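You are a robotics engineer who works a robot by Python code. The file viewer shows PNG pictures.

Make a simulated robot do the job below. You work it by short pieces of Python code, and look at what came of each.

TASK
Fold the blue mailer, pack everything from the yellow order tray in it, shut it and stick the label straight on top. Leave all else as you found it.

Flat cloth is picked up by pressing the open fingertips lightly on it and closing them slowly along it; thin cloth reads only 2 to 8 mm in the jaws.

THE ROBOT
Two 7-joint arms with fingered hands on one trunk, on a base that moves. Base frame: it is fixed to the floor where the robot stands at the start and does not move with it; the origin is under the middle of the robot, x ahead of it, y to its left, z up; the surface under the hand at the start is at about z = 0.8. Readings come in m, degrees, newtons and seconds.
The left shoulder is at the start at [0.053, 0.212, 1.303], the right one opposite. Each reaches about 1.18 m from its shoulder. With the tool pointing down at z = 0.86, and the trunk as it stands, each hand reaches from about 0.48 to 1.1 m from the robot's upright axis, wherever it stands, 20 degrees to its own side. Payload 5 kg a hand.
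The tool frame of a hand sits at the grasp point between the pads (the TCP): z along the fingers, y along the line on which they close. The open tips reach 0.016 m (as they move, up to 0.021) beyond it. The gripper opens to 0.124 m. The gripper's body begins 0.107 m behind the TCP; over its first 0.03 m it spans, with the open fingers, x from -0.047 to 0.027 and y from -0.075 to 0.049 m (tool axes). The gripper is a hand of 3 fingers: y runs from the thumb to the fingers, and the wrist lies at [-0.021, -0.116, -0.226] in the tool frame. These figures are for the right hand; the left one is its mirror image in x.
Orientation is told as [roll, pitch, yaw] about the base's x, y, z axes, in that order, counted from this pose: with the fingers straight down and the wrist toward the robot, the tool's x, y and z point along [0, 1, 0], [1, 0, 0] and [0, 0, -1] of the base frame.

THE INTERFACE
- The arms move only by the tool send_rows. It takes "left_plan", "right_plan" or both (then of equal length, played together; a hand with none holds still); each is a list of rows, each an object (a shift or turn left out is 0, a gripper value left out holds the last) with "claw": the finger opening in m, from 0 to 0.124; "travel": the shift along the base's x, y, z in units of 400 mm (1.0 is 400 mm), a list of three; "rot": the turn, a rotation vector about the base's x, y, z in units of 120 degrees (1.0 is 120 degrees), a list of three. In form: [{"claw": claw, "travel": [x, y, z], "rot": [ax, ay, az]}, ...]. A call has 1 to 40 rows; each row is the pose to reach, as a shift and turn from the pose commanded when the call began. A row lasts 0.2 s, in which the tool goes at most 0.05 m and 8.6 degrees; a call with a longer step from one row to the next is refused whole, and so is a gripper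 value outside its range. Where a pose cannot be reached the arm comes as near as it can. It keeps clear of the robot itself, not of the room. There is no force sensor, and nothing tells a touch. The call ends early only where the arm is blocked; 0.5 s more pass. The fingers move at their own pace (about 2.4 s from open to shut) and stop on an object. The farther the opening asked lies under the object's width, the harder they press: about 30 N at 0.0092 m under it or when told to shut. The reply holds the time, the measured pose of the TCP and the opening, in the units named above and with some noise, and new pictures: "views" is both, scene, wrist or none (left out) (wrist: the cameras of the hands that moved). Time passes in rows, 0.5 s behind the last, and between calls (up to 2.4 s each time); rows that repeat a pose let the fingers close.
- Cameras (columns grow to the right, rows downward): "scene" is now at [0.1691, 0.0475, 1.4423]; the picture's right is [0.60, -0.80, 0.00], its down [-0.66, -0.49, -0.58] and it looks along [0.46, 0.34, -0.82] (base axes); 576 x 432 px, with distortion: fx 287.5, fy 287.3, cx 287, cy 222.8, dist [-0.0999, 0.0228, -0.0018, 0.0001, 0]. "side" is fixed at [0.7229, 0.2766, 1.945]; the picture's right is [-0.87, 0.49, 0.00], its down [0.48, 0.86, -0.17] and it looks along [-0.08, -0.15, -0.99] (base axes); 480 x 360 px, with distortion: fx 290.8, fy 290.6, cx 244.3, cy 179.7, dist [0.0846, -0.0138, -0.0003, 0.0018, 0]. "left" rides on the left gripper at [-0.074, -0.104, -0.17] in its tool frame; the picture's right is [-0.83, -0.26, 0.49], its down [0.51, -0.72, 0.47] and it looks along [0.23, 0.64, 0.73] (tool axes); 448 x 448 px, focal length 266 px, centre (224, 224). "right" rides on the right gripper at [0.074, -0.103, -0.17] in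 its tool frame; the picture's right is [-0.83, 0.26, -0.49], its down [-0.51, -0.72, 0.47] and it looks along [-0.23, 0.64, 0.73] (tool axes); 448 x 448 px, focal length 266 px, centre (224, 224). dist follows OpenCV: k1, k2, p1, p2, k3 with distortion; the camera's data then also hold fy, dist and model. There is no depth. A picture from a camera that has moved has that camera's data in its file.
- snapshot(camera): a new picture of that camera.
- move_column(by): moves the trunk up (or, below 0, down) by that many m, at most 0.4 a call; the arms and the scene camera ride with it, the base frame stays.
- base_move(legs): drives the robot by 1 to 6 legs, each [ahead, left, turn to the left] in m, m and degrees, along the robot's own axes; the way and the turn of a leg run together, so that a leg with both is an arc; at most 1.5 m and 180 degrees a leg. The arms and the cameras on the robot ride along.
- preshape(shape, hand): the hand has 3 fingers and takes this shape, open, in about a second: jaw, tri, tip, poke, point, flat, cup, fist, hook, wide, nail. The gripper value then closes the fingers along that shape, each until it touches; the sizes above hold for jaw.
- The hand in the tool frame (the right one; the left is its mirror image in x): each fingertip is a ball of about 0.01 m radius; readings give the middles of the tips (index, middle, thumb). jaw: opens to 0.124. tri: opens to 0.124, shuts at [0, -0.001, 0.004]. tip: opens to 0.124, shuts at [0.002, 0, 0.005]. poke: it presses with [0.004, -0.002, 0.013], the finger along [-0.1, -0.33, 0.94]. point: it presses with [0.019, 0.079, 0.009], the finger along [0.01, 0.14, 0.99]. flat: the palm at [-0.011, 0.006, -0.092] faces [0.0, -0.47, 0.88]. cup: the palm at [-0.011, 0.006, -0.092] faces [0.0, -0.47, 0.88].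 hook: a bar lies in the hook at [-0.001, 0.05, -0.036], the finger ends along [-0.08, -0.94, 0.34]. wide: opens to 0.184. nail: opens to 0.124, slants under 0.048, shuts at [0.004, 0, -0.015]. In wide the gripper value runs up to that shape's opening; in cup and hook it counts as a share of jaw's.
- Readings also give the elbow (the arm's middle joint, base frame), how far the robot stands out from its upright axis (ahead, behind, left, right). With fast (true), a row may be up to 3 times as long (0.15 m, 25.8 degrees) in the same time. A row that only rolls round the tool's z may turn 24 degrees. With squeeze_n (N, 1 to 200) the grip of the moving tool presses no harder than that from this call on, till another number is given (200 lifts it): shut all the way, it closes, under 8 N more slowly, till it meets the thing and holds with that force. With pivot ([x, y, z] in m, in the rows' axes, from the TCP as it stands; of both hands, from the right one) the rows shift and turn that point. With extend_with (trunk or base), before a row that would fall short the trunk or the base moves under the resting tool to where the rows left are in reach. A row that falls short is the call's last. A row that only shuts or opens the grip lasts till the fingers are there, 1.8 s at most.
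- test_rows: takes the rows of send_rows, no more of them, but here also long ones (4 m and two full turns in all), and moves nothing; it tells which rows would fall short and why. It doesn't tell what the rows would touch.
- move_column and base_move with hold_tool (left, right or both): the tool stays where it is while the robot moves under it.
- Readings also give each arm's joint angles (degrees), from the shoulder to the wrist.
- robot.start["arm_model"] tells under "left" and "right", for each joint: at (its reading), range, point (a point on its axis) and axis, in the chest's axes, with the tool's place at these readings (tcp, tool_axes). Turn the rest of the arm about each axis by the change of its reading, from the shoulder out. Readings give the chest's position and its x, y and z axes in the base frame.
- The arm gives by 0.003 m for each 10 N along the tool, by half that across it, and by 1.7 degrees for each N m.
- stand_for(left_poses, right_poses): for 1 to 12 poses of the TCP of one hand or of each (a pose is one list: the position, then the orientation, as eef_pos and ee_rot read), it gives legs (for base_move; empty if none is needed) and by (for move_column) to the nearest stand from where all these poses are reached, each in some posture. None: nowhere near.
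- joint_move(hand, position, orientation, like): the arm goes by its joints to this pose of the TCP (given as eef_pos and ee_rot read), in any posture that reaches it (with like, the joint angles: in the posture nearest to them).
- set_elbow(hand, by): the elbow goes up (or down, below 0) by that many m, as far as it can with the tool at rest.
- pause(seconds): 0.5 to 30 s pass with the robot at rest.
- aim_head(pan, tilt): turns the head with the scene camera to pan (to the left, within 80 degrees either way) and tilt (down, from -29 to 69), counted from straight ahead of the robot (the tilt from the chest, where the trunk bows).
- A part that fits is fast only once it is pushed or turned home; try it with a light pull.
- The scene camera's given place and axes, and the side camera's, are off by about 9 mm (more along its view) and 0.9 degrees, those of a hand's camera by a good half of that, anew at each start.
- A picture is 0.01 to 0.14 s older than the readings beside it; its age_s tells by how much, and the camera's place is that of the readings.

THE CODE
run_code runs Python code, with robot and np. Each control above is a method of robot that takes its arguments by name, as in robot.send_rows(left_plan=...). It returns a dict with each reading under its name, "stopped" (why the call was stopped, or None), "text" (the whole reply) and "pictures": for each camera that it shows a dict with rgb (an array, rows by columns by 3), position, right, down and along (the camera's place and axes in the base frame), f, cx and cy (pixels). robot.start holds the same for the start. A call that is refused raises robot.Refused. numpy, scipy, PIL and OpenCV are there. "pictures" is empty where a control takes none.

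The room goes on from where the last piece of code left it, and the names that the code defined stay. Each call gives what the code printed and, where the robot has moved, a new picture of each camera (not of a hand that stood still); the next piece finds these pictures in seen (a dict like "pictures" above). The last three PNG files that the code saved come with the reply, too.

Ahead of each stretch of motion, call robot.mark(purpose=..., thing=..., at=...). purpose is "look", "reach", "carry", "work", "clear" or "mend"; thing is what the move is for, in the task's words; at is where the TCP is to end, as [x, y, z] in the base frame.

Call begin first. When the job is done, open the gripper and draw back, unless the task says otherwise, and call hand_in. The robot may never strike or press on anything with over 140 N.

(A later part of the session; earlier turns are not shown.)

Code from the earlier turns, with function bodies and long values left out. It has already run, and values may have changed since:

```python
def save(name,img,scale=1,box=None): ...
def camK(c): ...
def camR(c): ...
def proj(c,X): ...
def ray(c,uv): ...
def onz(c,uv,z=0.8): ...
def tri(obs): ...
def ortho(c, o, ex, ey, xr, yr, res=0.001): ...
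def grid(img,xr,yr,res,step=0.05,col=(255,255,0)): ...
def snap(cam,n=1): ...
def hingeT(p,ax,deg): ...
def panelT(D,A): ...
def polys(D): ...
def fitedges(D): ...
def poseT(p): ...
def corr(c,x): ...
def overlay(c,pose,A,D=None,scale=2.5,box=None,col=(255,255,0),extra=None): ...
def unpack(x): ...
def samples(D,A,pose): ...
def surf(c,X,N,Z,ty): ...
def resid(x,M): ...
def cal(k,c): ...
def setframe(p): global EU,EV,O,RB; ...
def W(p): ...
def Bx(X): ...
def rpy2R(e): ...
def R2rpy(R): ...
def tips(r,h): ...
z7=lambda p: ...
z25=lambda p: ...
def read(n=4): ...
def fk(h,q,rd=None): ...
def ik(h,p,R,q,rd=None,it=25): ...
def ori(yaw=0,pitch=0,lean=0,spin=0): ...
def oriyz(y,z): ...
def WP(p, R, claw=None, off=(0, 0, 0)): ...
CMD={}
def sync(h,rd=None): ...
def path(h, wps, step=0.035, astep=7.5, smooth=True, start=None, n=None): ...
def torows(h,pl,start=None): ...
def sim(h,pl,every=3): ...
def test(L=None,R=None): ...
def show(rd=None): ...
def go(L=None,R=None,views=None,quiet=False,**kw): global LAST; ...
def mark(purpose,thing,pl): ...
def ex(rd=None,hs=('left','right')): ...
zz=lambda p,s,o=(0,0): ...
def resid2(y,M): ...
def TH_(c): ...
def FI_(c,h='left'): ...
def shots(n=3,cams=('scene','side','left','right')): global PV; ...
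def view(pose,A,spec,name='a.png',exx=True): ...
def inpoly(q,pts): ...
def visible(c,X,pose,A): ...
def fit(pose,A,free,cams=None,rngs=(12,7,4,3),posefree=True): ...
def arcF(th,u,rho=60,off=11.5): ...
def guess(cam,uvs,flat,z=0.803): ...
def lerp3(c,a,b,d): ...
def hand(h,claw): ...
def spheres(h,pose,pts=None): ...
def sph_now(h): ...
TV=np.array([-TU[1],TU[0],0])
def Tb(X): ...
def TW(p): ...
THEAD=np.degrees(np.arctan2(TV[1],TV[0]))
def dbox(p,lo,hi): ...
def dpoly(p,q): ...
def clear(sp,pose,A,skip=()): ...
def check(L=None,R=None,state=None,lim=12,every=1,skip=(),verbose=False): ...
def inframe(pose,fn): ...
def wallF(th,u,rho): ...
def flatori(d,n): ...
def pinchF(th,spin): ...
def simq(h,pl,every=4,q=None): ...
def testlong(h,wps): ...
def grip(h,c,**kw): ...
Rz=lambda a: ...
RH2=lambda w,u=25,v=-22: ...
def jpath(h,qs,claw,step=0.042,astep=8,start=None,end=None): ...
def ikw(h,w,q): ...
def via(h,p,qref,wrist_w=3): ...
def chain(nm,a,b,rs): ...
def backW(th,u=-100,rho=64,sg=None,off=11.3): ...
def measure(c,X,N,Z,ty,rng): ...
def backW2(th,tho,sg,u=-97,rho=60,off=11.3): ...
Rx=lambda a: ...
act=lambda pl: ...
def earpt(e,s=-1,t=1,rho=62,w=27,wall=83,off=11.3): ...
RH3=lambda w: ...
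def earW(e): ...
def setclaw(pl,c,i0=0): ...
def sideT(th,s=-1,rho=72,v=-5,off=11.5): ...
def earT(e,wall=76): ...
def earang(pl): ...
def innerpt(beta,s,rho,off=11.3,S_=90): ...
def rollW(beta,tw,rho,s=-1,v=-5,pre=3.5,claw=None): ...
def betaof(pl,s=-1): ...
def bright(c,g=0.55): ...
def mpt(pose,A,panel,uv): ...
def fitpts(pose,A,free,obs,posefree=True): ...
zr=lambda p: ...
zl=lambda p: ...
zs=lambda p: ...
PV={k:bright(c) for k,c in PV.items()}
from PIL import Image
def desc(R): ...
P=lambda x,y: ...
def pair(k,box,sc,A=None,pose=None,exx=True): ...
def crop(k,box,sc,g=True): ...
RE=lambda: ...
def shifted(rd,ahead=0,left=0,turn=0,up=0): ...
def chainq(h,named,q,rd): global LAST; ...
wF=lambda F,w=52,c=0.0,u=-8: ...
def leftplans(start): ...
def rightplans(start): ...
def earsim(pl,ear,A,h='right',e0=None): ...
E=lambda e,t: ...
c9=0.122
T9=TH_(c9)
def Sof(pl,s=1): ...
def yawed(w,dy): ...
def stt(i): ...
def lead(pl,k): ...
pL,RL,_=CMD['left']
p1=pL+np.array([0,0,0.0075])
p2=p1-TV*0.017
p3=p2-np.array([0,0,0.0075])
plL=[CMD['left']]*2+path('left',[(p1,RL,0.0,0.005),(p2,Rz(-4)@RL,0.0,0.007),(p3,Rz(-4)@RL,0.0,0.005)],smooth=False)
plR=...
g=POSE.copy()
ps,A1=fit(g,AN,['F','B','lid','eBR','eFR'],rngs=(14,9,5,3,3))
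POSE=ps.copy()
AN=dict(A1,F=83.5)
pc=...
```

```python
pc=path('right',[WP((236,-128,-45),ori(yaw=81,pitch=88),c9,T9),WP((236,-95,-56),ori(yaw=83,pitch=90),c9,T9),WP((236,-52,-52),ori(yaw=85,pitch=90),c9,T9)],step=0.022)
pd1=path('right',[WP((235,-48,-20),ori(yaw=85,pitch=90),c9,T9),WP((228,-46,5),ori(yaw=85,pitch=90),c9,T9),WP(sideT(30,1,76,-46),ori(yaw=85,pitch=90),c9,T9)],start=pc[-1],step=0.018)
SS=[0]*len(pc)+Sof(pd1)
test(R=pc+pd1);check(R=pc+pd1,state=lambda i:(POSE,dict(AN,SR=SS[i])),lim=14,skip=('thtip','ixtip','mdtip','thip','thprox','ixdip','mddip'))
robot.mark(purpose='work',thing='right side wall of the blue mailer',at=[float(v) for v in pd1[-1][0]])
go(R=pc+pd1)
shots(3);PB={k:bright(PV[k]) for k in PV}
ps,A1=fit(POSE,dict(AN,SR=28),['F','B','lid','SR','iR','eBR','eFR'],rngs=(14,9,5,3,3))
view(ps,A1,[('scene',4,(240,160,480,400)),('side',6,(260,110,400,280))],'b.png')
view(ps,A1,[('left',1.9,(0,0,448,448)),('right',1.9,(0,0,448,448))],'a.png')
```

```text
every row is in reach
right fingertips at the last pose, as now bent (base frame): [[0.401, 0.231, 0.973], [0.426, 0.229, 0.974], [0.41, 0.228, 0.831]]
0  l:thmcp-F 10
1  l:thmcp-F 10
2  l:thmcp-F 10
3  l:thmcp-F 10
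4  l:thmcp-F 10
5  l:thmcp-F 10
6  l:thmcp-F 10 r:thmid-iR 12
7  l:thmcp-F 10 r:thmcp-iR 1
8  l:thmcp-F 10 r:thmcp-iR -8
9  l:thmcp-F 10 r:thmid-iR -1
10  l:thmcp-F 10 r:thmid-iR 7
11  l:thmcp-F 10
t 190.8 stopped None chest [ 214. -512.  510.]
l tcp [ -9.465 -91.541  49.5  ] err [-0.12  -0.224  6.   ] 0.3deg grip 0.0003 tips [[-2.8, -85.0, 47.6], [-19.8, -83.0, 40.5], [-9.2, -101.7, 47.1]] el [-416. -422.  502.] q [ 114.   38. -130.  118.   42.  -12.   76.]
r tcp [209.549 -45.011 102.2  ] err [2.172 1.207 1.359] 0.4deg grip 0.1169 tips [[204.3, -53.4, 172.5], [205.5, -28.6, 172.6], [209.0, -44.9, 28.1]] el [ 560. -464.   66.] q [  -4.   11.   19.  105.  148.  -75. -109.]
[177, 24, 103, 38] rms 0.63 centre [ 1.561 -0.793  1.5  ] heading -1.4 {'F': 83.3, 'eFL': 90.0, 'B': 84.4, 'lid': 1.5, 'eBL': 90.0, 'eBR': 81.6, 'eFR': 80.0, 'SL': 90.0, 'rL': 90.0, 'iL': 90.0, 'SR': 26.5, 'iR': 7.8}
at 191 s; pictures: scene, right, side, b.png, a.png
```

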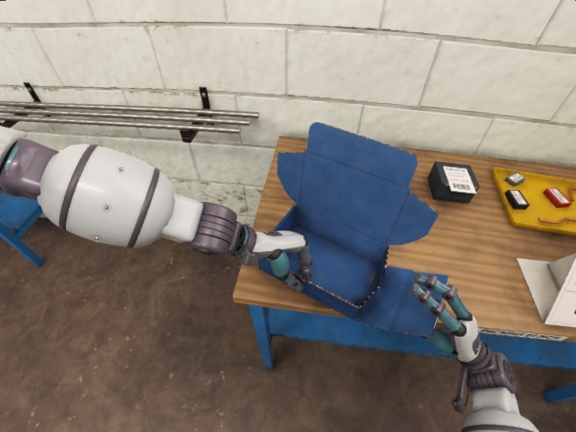

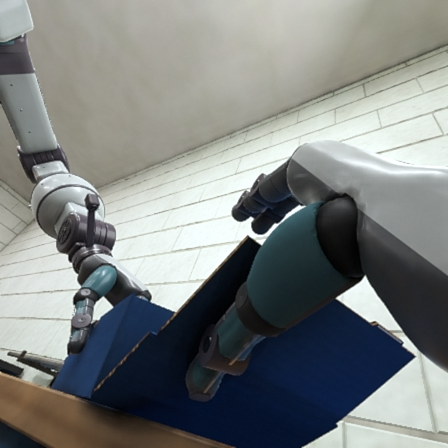

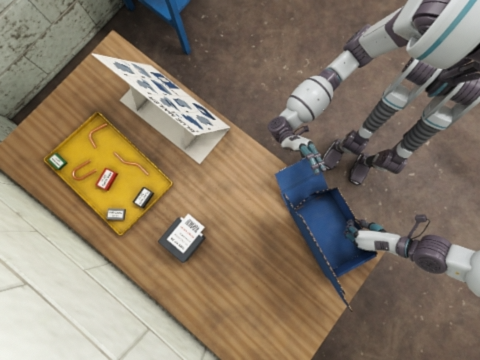

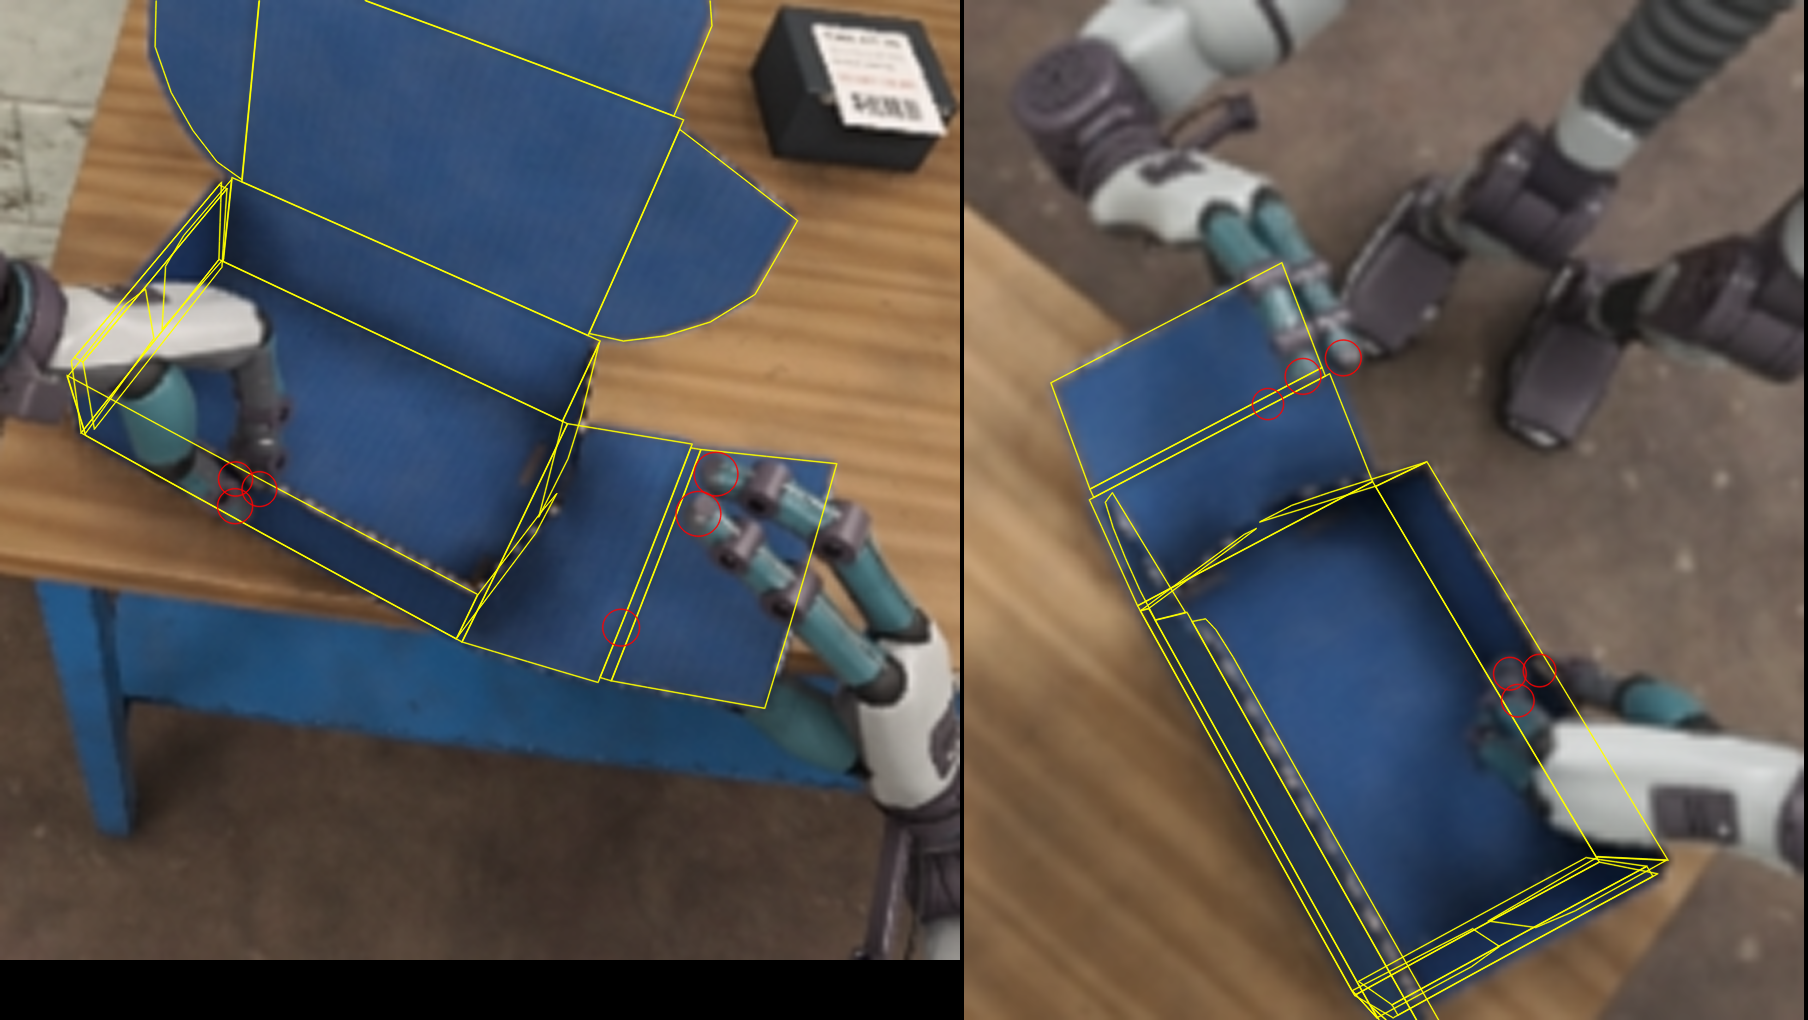

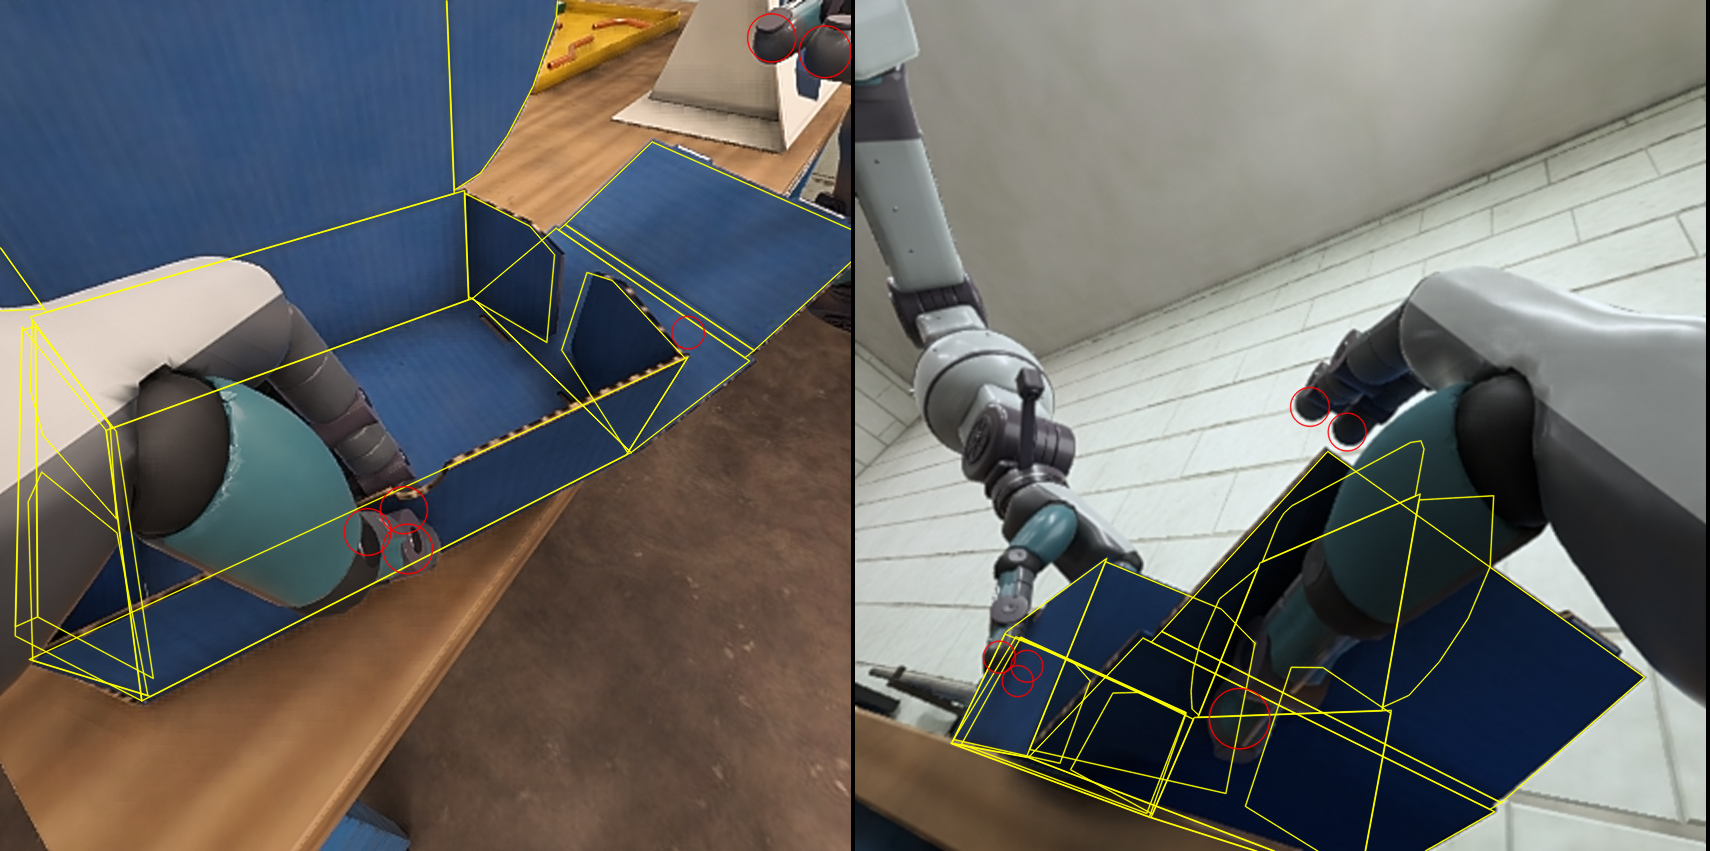

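```python
POSE[:2]=W((1.2,-0.5,0))[:2];setframe(POSE);AN=dict(A1,F=83.5,iR=0)
pd=path('right',[WP(p,ori(yaw=85,pitch=90 if t<60 else 90+(t-60)/4),c9,T9) for t,p in [(50,sideT(50,1,72,-46)),(70,sideT(70,1,70,-46)),(88,sideT(88,1,68,-46,10.5))]],step=0.014)
pe0=setclaw(path('right',[WP(sideT(88,1,68,-46,10.5),ori(yaw=85,pitch=99),0.062,TH_(0.062))],start=pd[-1],n=7),0.062)
pL=Bx(CMD['left'][0])
plL=[CMD['left']]*5+path('left',[WP(pL+(0,6,-0.5),CMD['left'][1],0.0)],n=3)
SS=Sof(pd)+[88]*7
test(L=plL,R=pd+pe0);check(L=plL,R=pd+pe0,state=lambda i:(POSE,dict(AN,SR=SS[i],eBR=89,eFR=89)),lim=14,skip=('thtip','ixtip','mdtip','thip','thprox'))
robot.mark(purpose='work',thing='right side wall of the blue mailer',at=[float(v) for v in pe0[-1][0]])
go(L=plL,R=pd+pe0)
shots(3);PB={k:bright(PV[k]) for k in PV}
ps,A1=fit(POSE,dict(AN,SR=87,eBR=88,eFR=88,F=87),['F','B','lid','SR','iR'],rngs=(14,9,5,3,3))
view(ps,A1,[('scene',4,(240,160,480,400)),('side',6,(260,110,400,280))],'b.png')
view(ps,A1,[('left',1.9,(0,0,448,448)),('right',1.9,(0,0,448,448))],'a.png')
```

```text
every row is in reach
left fingertips at the last pose, as now bent (base frame): [[0.382, 0.438, 0.842], [0.384, 0.455, 0.834], [0.365, 0.445, 0.841]]
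right fingertips at the last pose, as now bent (base frame): [[0.4, 0.271, 0.981], [0.425, 0.269, 0.982], [0.411, 0.29, 0.839]]
0  l:thmcp-F 9
1  l:thmcp-F 9
2  l:thmcp-F 9
3  l:thmcp-F 9
4  l:thmcp-F 9
5  l:thmcp-F 7
6  l:thmcp-F 5
7  l:thmcp-F 3
8  l:thmcp-F 3 r:flange-table 14
9  l:thmcp-F 3 r:flange-table 12
10  l:thmcp-F 3 r:flange-table 10
11  l:thmcp-F 3 r:flange-table 9
t 193.8 stopped None chest [ 214. -512.  510.]
l tcp [-11.283 -87.058  48.2  ] err [-0.738 -2.241  5.2  ] 0.3deg grip 0.0007 tips [[-4.4, -81.9, 46.4], [-23.0, -79.6, 39.2], [-10.9, -98.0, 45.6]] el [-419. -419.  501.] q [ 114.   37. -131.  117.   42.  -11.   76.]
r tcp [156.839 -44.942 110.2  ] err [1.727 1.839 0.71 ] 0.3deg grip 0.0374 tips [[157.8, -54.4, 127.5], [160.5, -30.9, 139.0], [149.9, -45.6, 88.3]] el [ 497. -454.   43.] q [   1.    6.   15.  101.  150.  -78. -112.]
[175, 17, 83, 11] rms 0.50 centre [-3.385  0.884  1.5  ] heading -1.2 {'F': 85.8, 'eFL': 90.0, 'B': 84.3, 'lid': 1.3, 'eBL': 90.0, 'eBR': 88.0, 'eFR': 88.0, 'SL': 90.0, 'rL': 90.0, 'iL': 90.0, 'SR': 87.2, 'iR': 1.2}
at 194 s; pictures: scene, right, left, side, b.png, a.png
```

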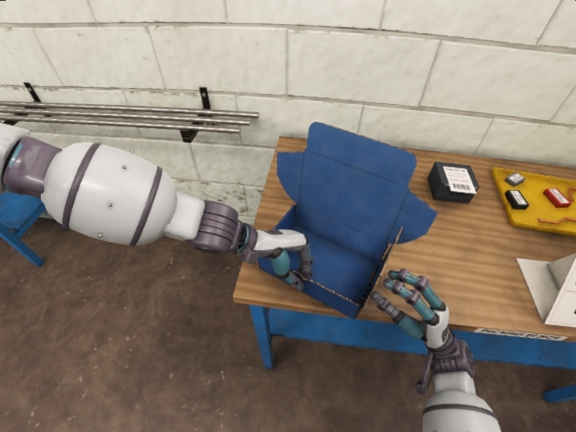

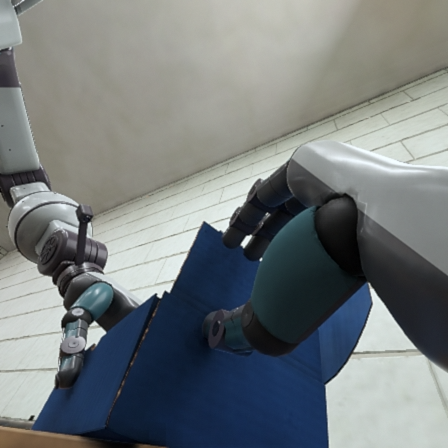

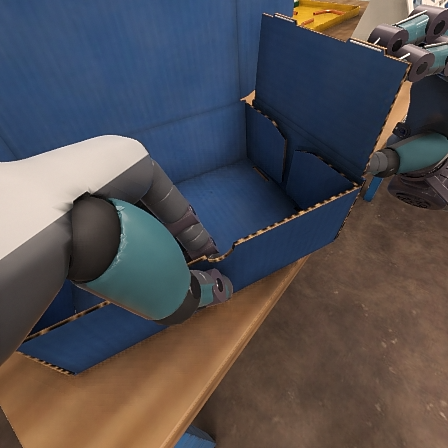

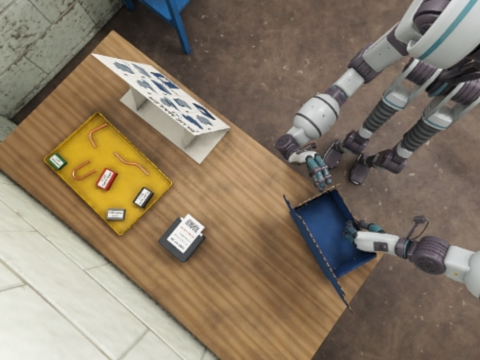

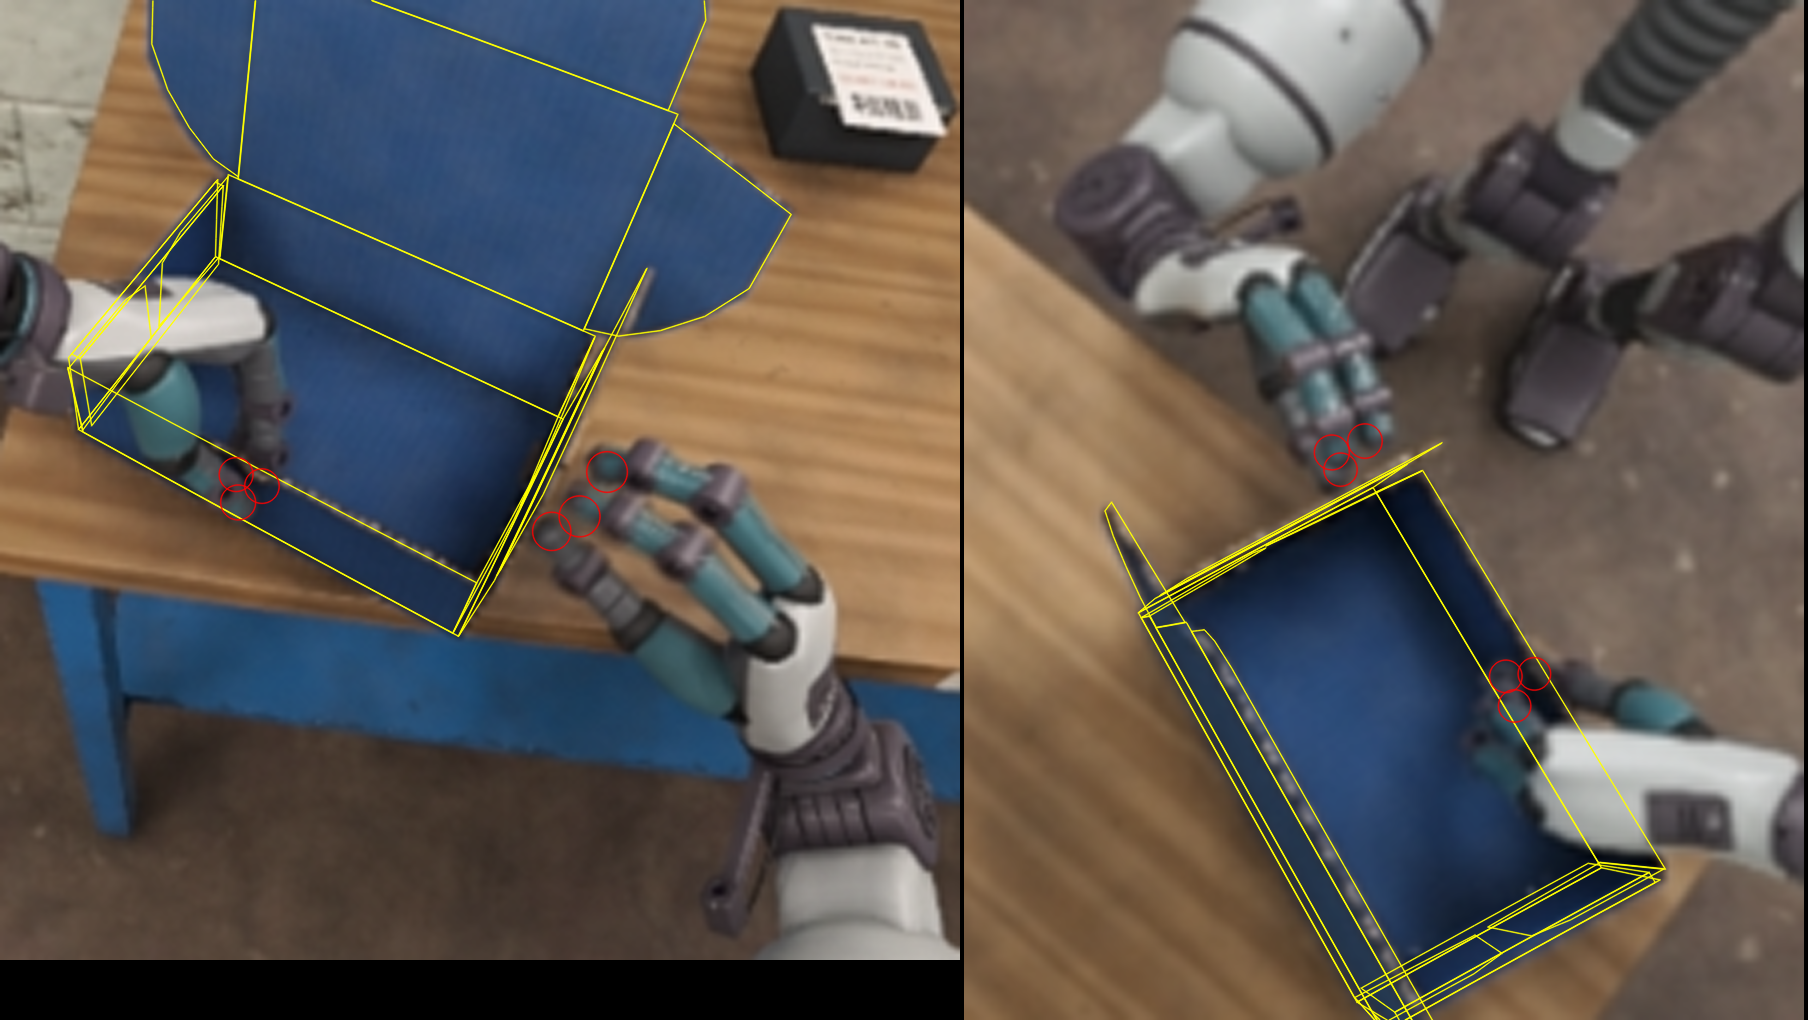

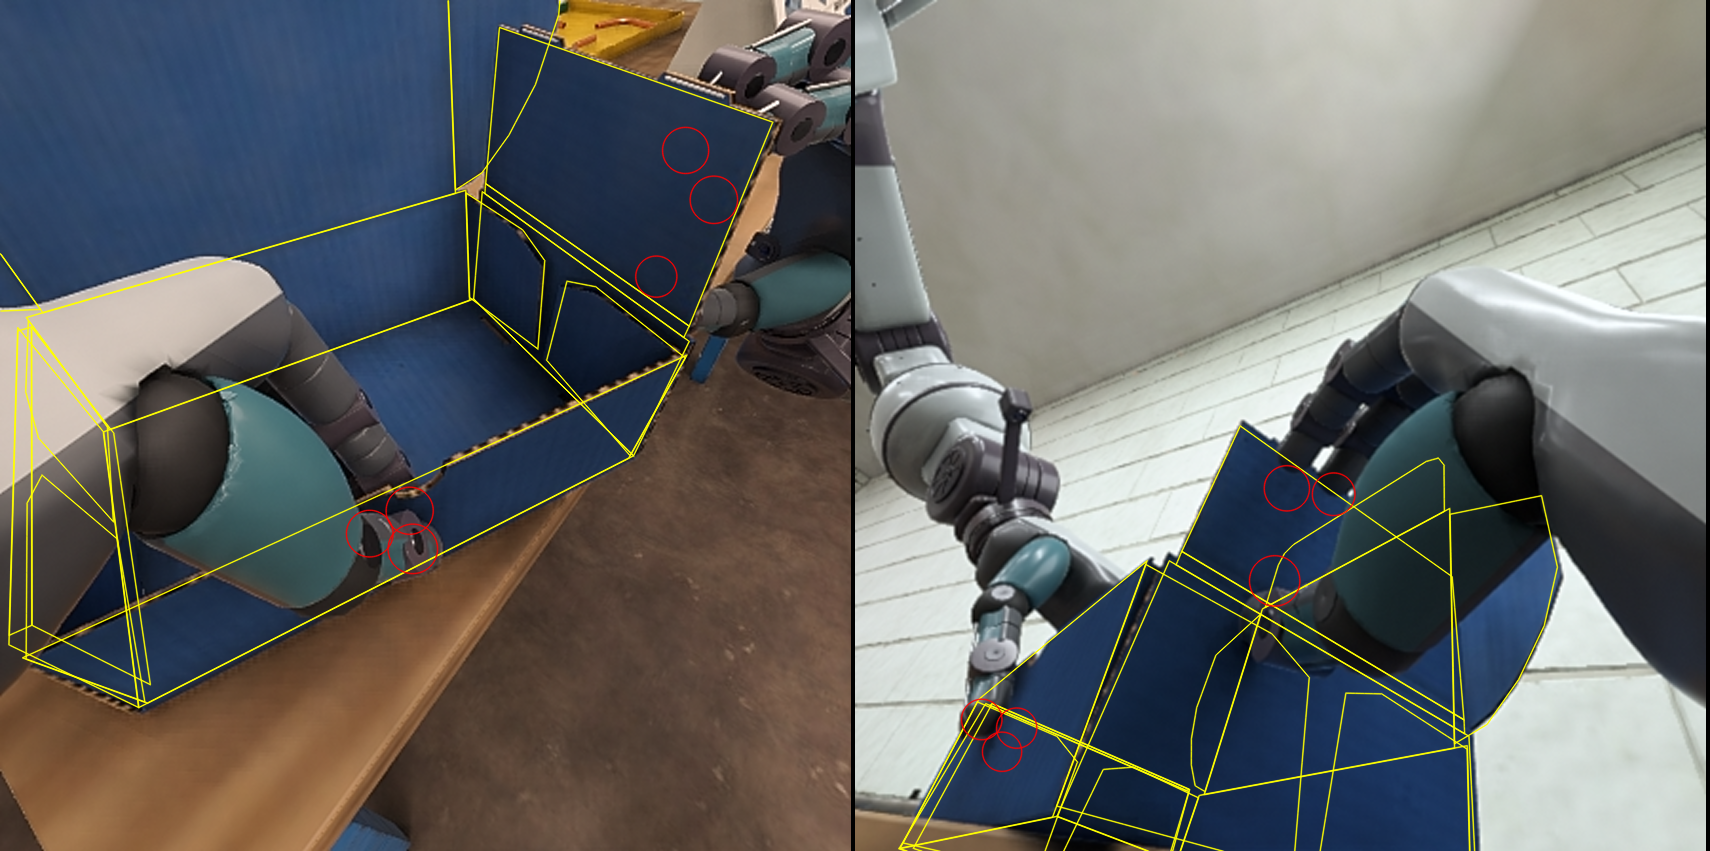

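```python
POSE[:2]=W((-2.5,0.6,0))[:2];POSE[3]=-1.4;setframe(POSE);AN=dict(A1,F=86,iR=0)
rw=[(0,67,-46,-5),(30,63,-43,-4),(60,58,-30,-2),(90,52,-12,0),(116,46,2,0)]
pe=path('right',[yawed(rollW(b_,tw,58,s=1,v=v_,pre=0,claw=0.062),dy) for b_,tw,v_,dy in rw],step=0.015,astep=5.5)
BB=betaof(pe,1);print(np.round(BB))
test(R=pe)
check(R=pe,state=lambda i:(POSE,dict(AN,SR=90,eBR=90,eFR=90,rR=BB[i]/2,iR=BB[i]/2)),lim=11,skip=('thtip','ixtip','mdtip','thip','thprox','thmcp'),verbose=6)
mark('work','right inner wall of the blue mailer',pe)
go(R=pe)
shots(3);PB={k:bright(PV[k]) for k in PV}
ps,A1=fit(POSE,dict(AN,SR=88,eBR=90,eFR=90,rR=55,iR=60),['F','B','lid','SR','iR'],rngs=(14,9,5,3,3))
view(ps,A1,[('scene',4,(240,160,480,400)),('side',6,(260,110,400,280))],'b.png')
view(ps,A1,[('left',1.9,(0,0,448,448)),('right',1.9,(0,0,448,448))],'a.png')
```

```text
[  0.   2.   9.  17.  24.  31.  40.  48.  57.  66.  76.  86.  95. 104. 114.]
every row is in reach
right fingertips at the last pose, as now bent (base frame): [[0.453, 0.363, 0.871], [0.477, 0.363, 0.871], [0.461, 0.283, 0.847]]
0  r q[   0    7   15  104  146  -74 -110] el[ 492 -508   48]
6  r q[ -4  26   8 119 123 -48 -90] el[ 636 -496   99]
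12  r q[ 11  55 -12 124  88 -35 -43] el[ 784 -340  218]
14  r q[ 20  56 -19 124  75 -44 -29] el[ 782 -298  226]
t 197.7 stopped None chest [ 212. -514.  509.]
l tcp [ -9.45  -87.515  48.2  ] err [-0.953 -2.142  5.2  ] 0.3deg grip 0.0003 tips [[-2.6, -82.4, 46.5], [-20.1, -79.9, 38.1], [-9.2, -98.4, 45.6]] el [-419. -417.  501.] q [ 114.   37. -131.  117.   42.  -11.   76.]
r tcp [109.898   2.027  60.5  ] err [ 0.823  0.027 -1.125] 0.5deg grip 0.0628 tips [[70.3, -6.4, 68.3], [68.4, 17.2, 68.3], [148.7, 2.0, 43.5]] el [ 696. -154.  222.] q [ 19.  56. -18. 125.  75. -44. -30.]
[143, 16, 41, 41] rms 0.62 centre [-0.688 -7.197  1.5  ] heading -1.0 {'F': 90.9, 'eFL': 90.0, 'B': 79.6, 'lid': 5.9, 'eBL': 90.0, 'eBR': 90.0, 'eFR': 90.0, 'SL': 90.0, 'rL': 90.0, 'iL': 90.0, 'SR': 88.4, 'iR': 43.5, 'rR': 55.0}
at 198 s; pictures: scene, right, side, b.png, a.png
```

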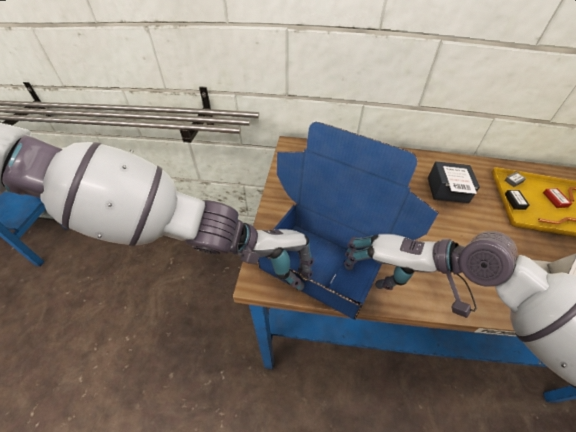

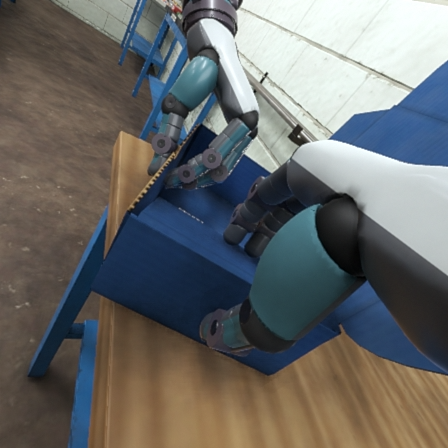

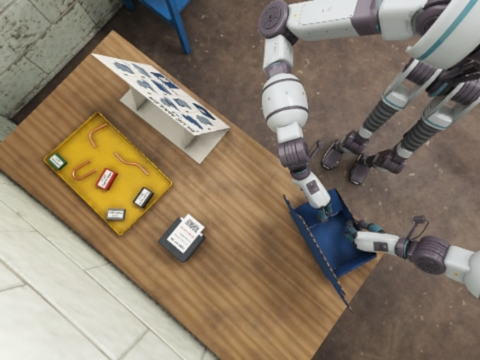

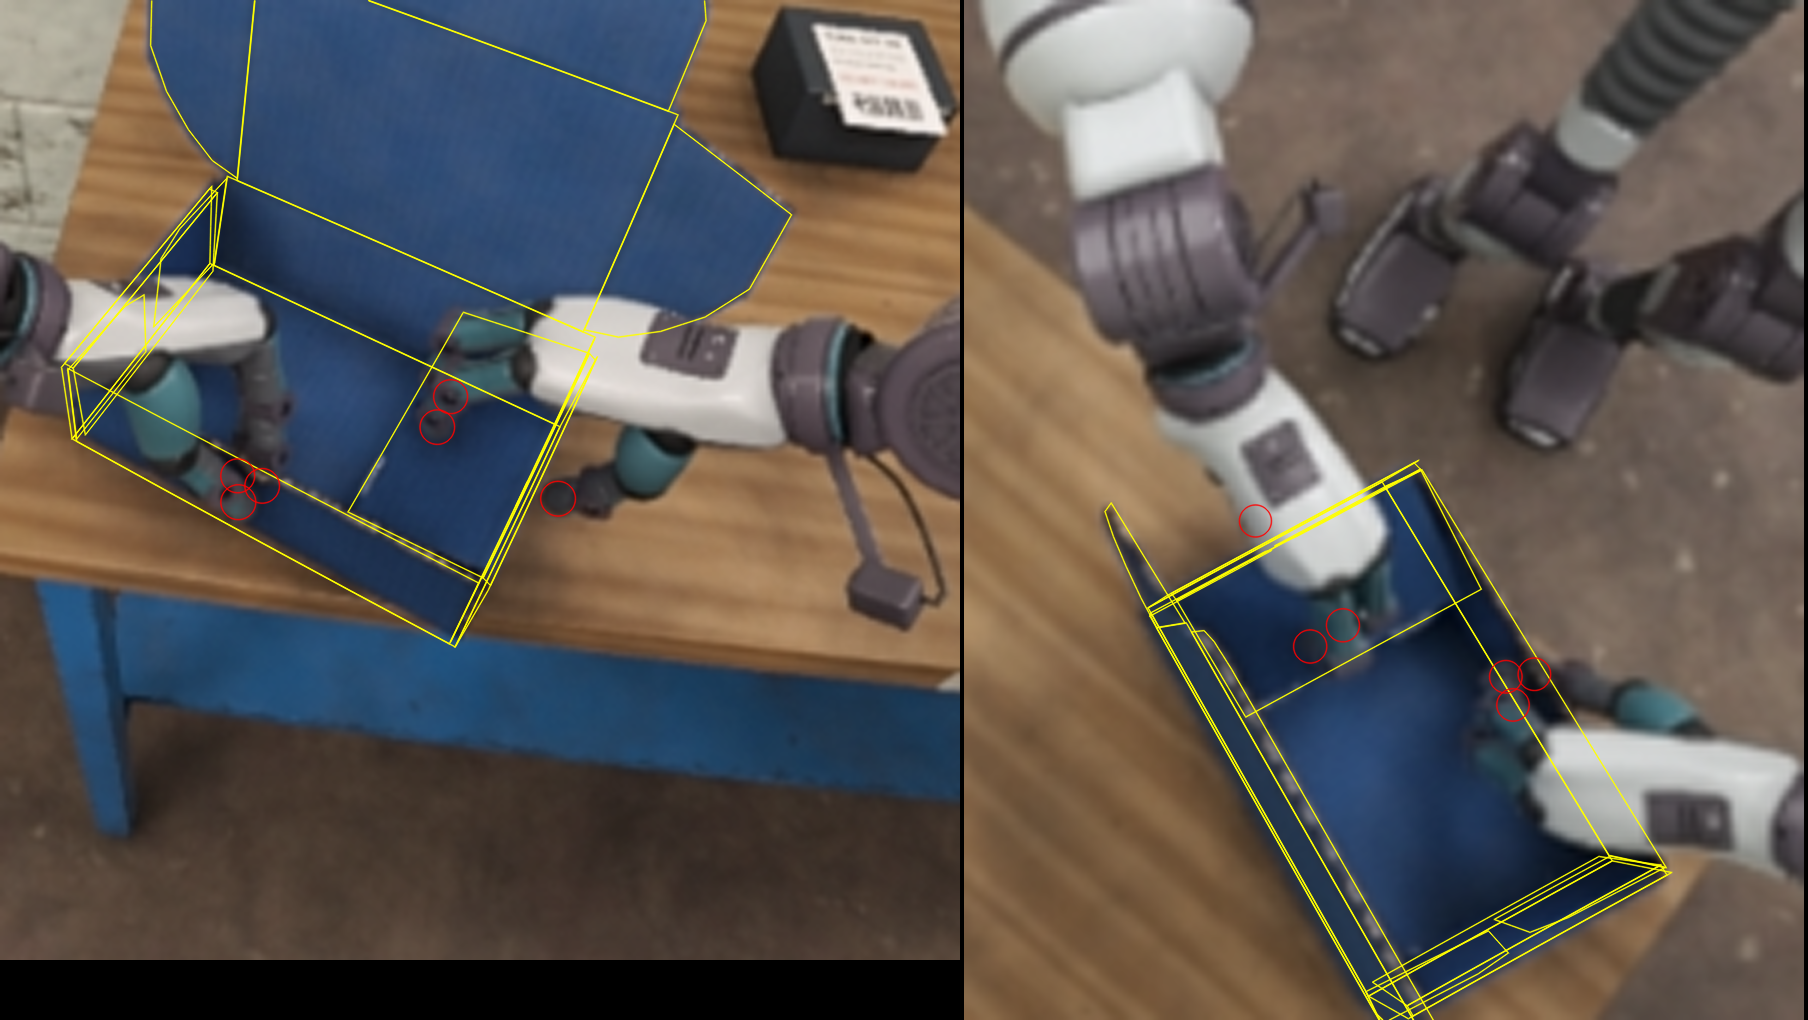

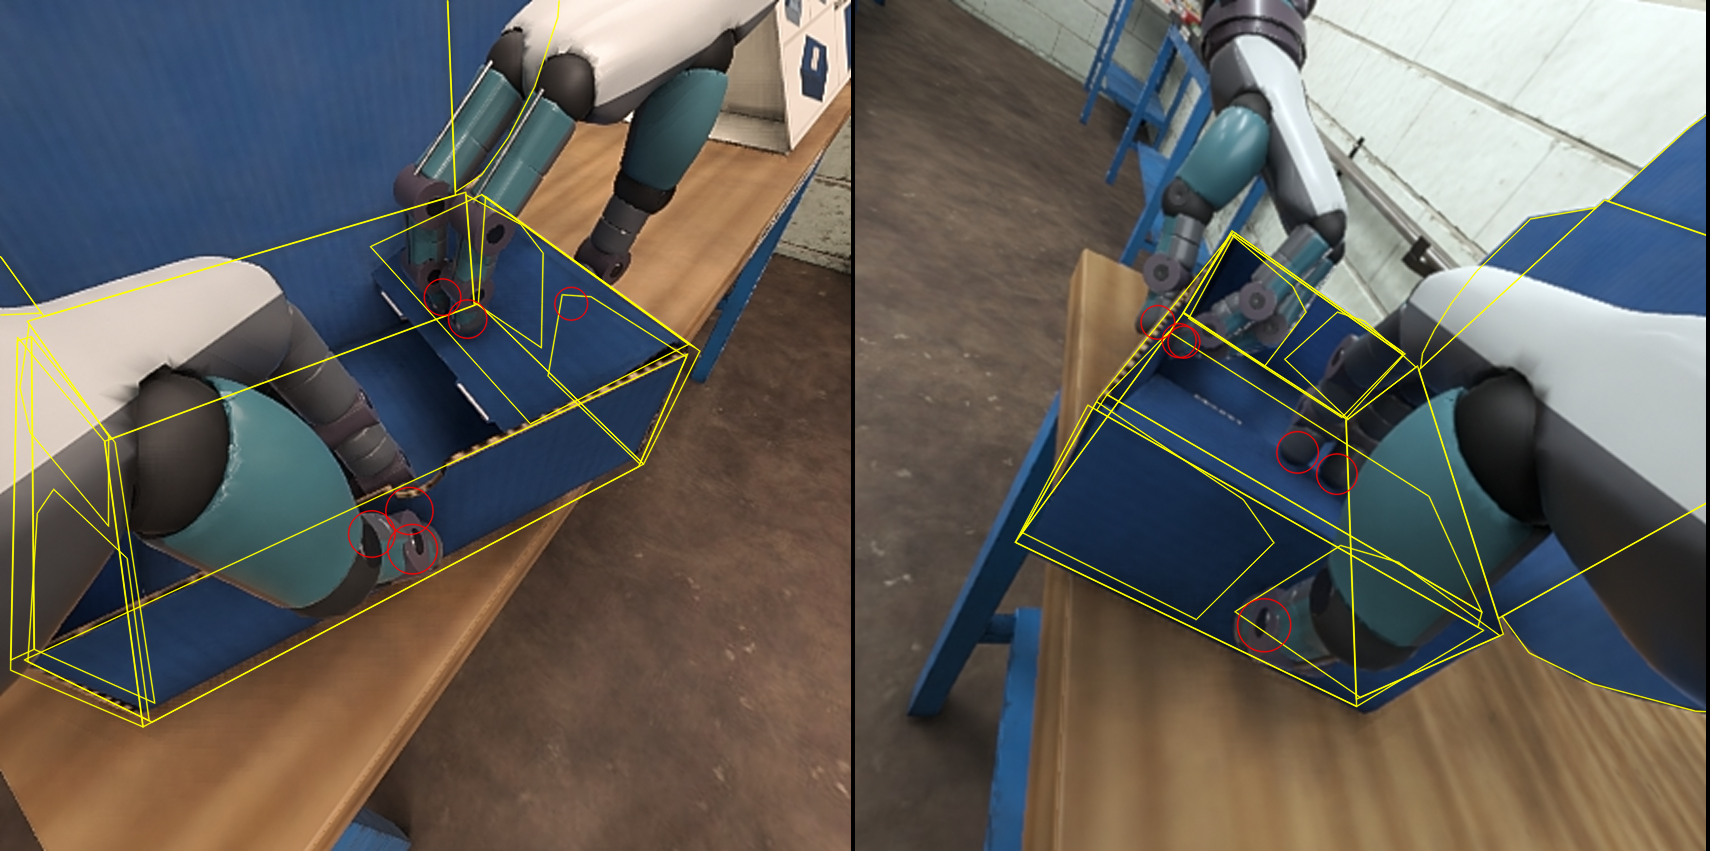

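```python
AN=dict(AN,SR=90,eBR=90,eFR=90,rR=58,iR=58)
pf=path('right',[WP((117,7,46),ori(yaw=90,pitch=9),0.0),WP((127,13,33),ori(yaw=90,pitch=0),0.0),WP((140,15,30),ori(yaw=90,pitch=0),0.0)+(0.0075,)],step=0.009,n=21)
pf=setclaw(pf,0.0)
print(np.array([Bx(p[0]) for p in pf[::3]]).round())
test(R=pf);check(R=pf,state=(POSE,dict(AN,rR=90,iR=90)),lim=8,skip=('thtip','ixtip','mdtip','thip','thprox','thmcp','dip'),verbose=10)
mark('work','right inner wall of the blue mailer',pf)
go(R=pf,squeeze_n=25)
shots(3);PB={k:bright(PV[k]) for k in PV}
AN=dict(AN,rR=70,iR=105)
view(POSE,AN,[('scene',4,(240,160,480,400)),('side',6,(260,110,400,280))],'b.png')
Image.fromarray(np.hstack([crop('left',(210,70,400,270),4.4),crop('right',(60,160,280,380),4)])).save('a.png')
```

```text
[[109.   2.  61.]
 [110.   3.  60.]
 [112.   4.  56.]
 [114.   5.  51.]
 [117.   7.  46.]
 [124.  12.  35.]
 [133.  14.  31.]]
every row is in reach
right fingertips at the last pose, as now bent (base frame): [[0.465, 0.334, 0.827], [0.49, 0.335, 0.827], [0.472, 0.251, 0.828]]
0  r q[ 20  55 -18 125  74 -45 -28] el[ 778 -298  222]
10  r q[ 24  55 -21 124  69 -52 -23] el[ 772 -279  220]
20  r q[ 28  56 -25 123  65 -61 -19] el[ 770 -258  226]
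t 202.4 stopped None chest [ 212. -513.  509.]
l tcp [ -6.399 -85.44   48.7  ] err [ 2.098 -0.067  5.7  ] 0.4deg grip 0.0002 tips [[0.2, -79.2, 47.3], [-17.1, -78.3, 38.8], [-5.2, -95.3, 47.5]] el [-412. -413.  496.] q [ 114.   37. -130.  117.   42.  -11.   76.]
r tcp [138.928  13.44   34.5  ] err [-1.072 -1.56   4.5  ] 0.5deg grip 0.0316 tips [[108.5, 4.3, 29.3], [109.0, 28.1, 29.9], [150.8, 11.8, 32.8]] el [ 671. -116.  225.] q [ 29.  56. -25. 123.  65. -61. -19.]
at 202 s; pictures: scene, right, left, side, b.png, a.png
```

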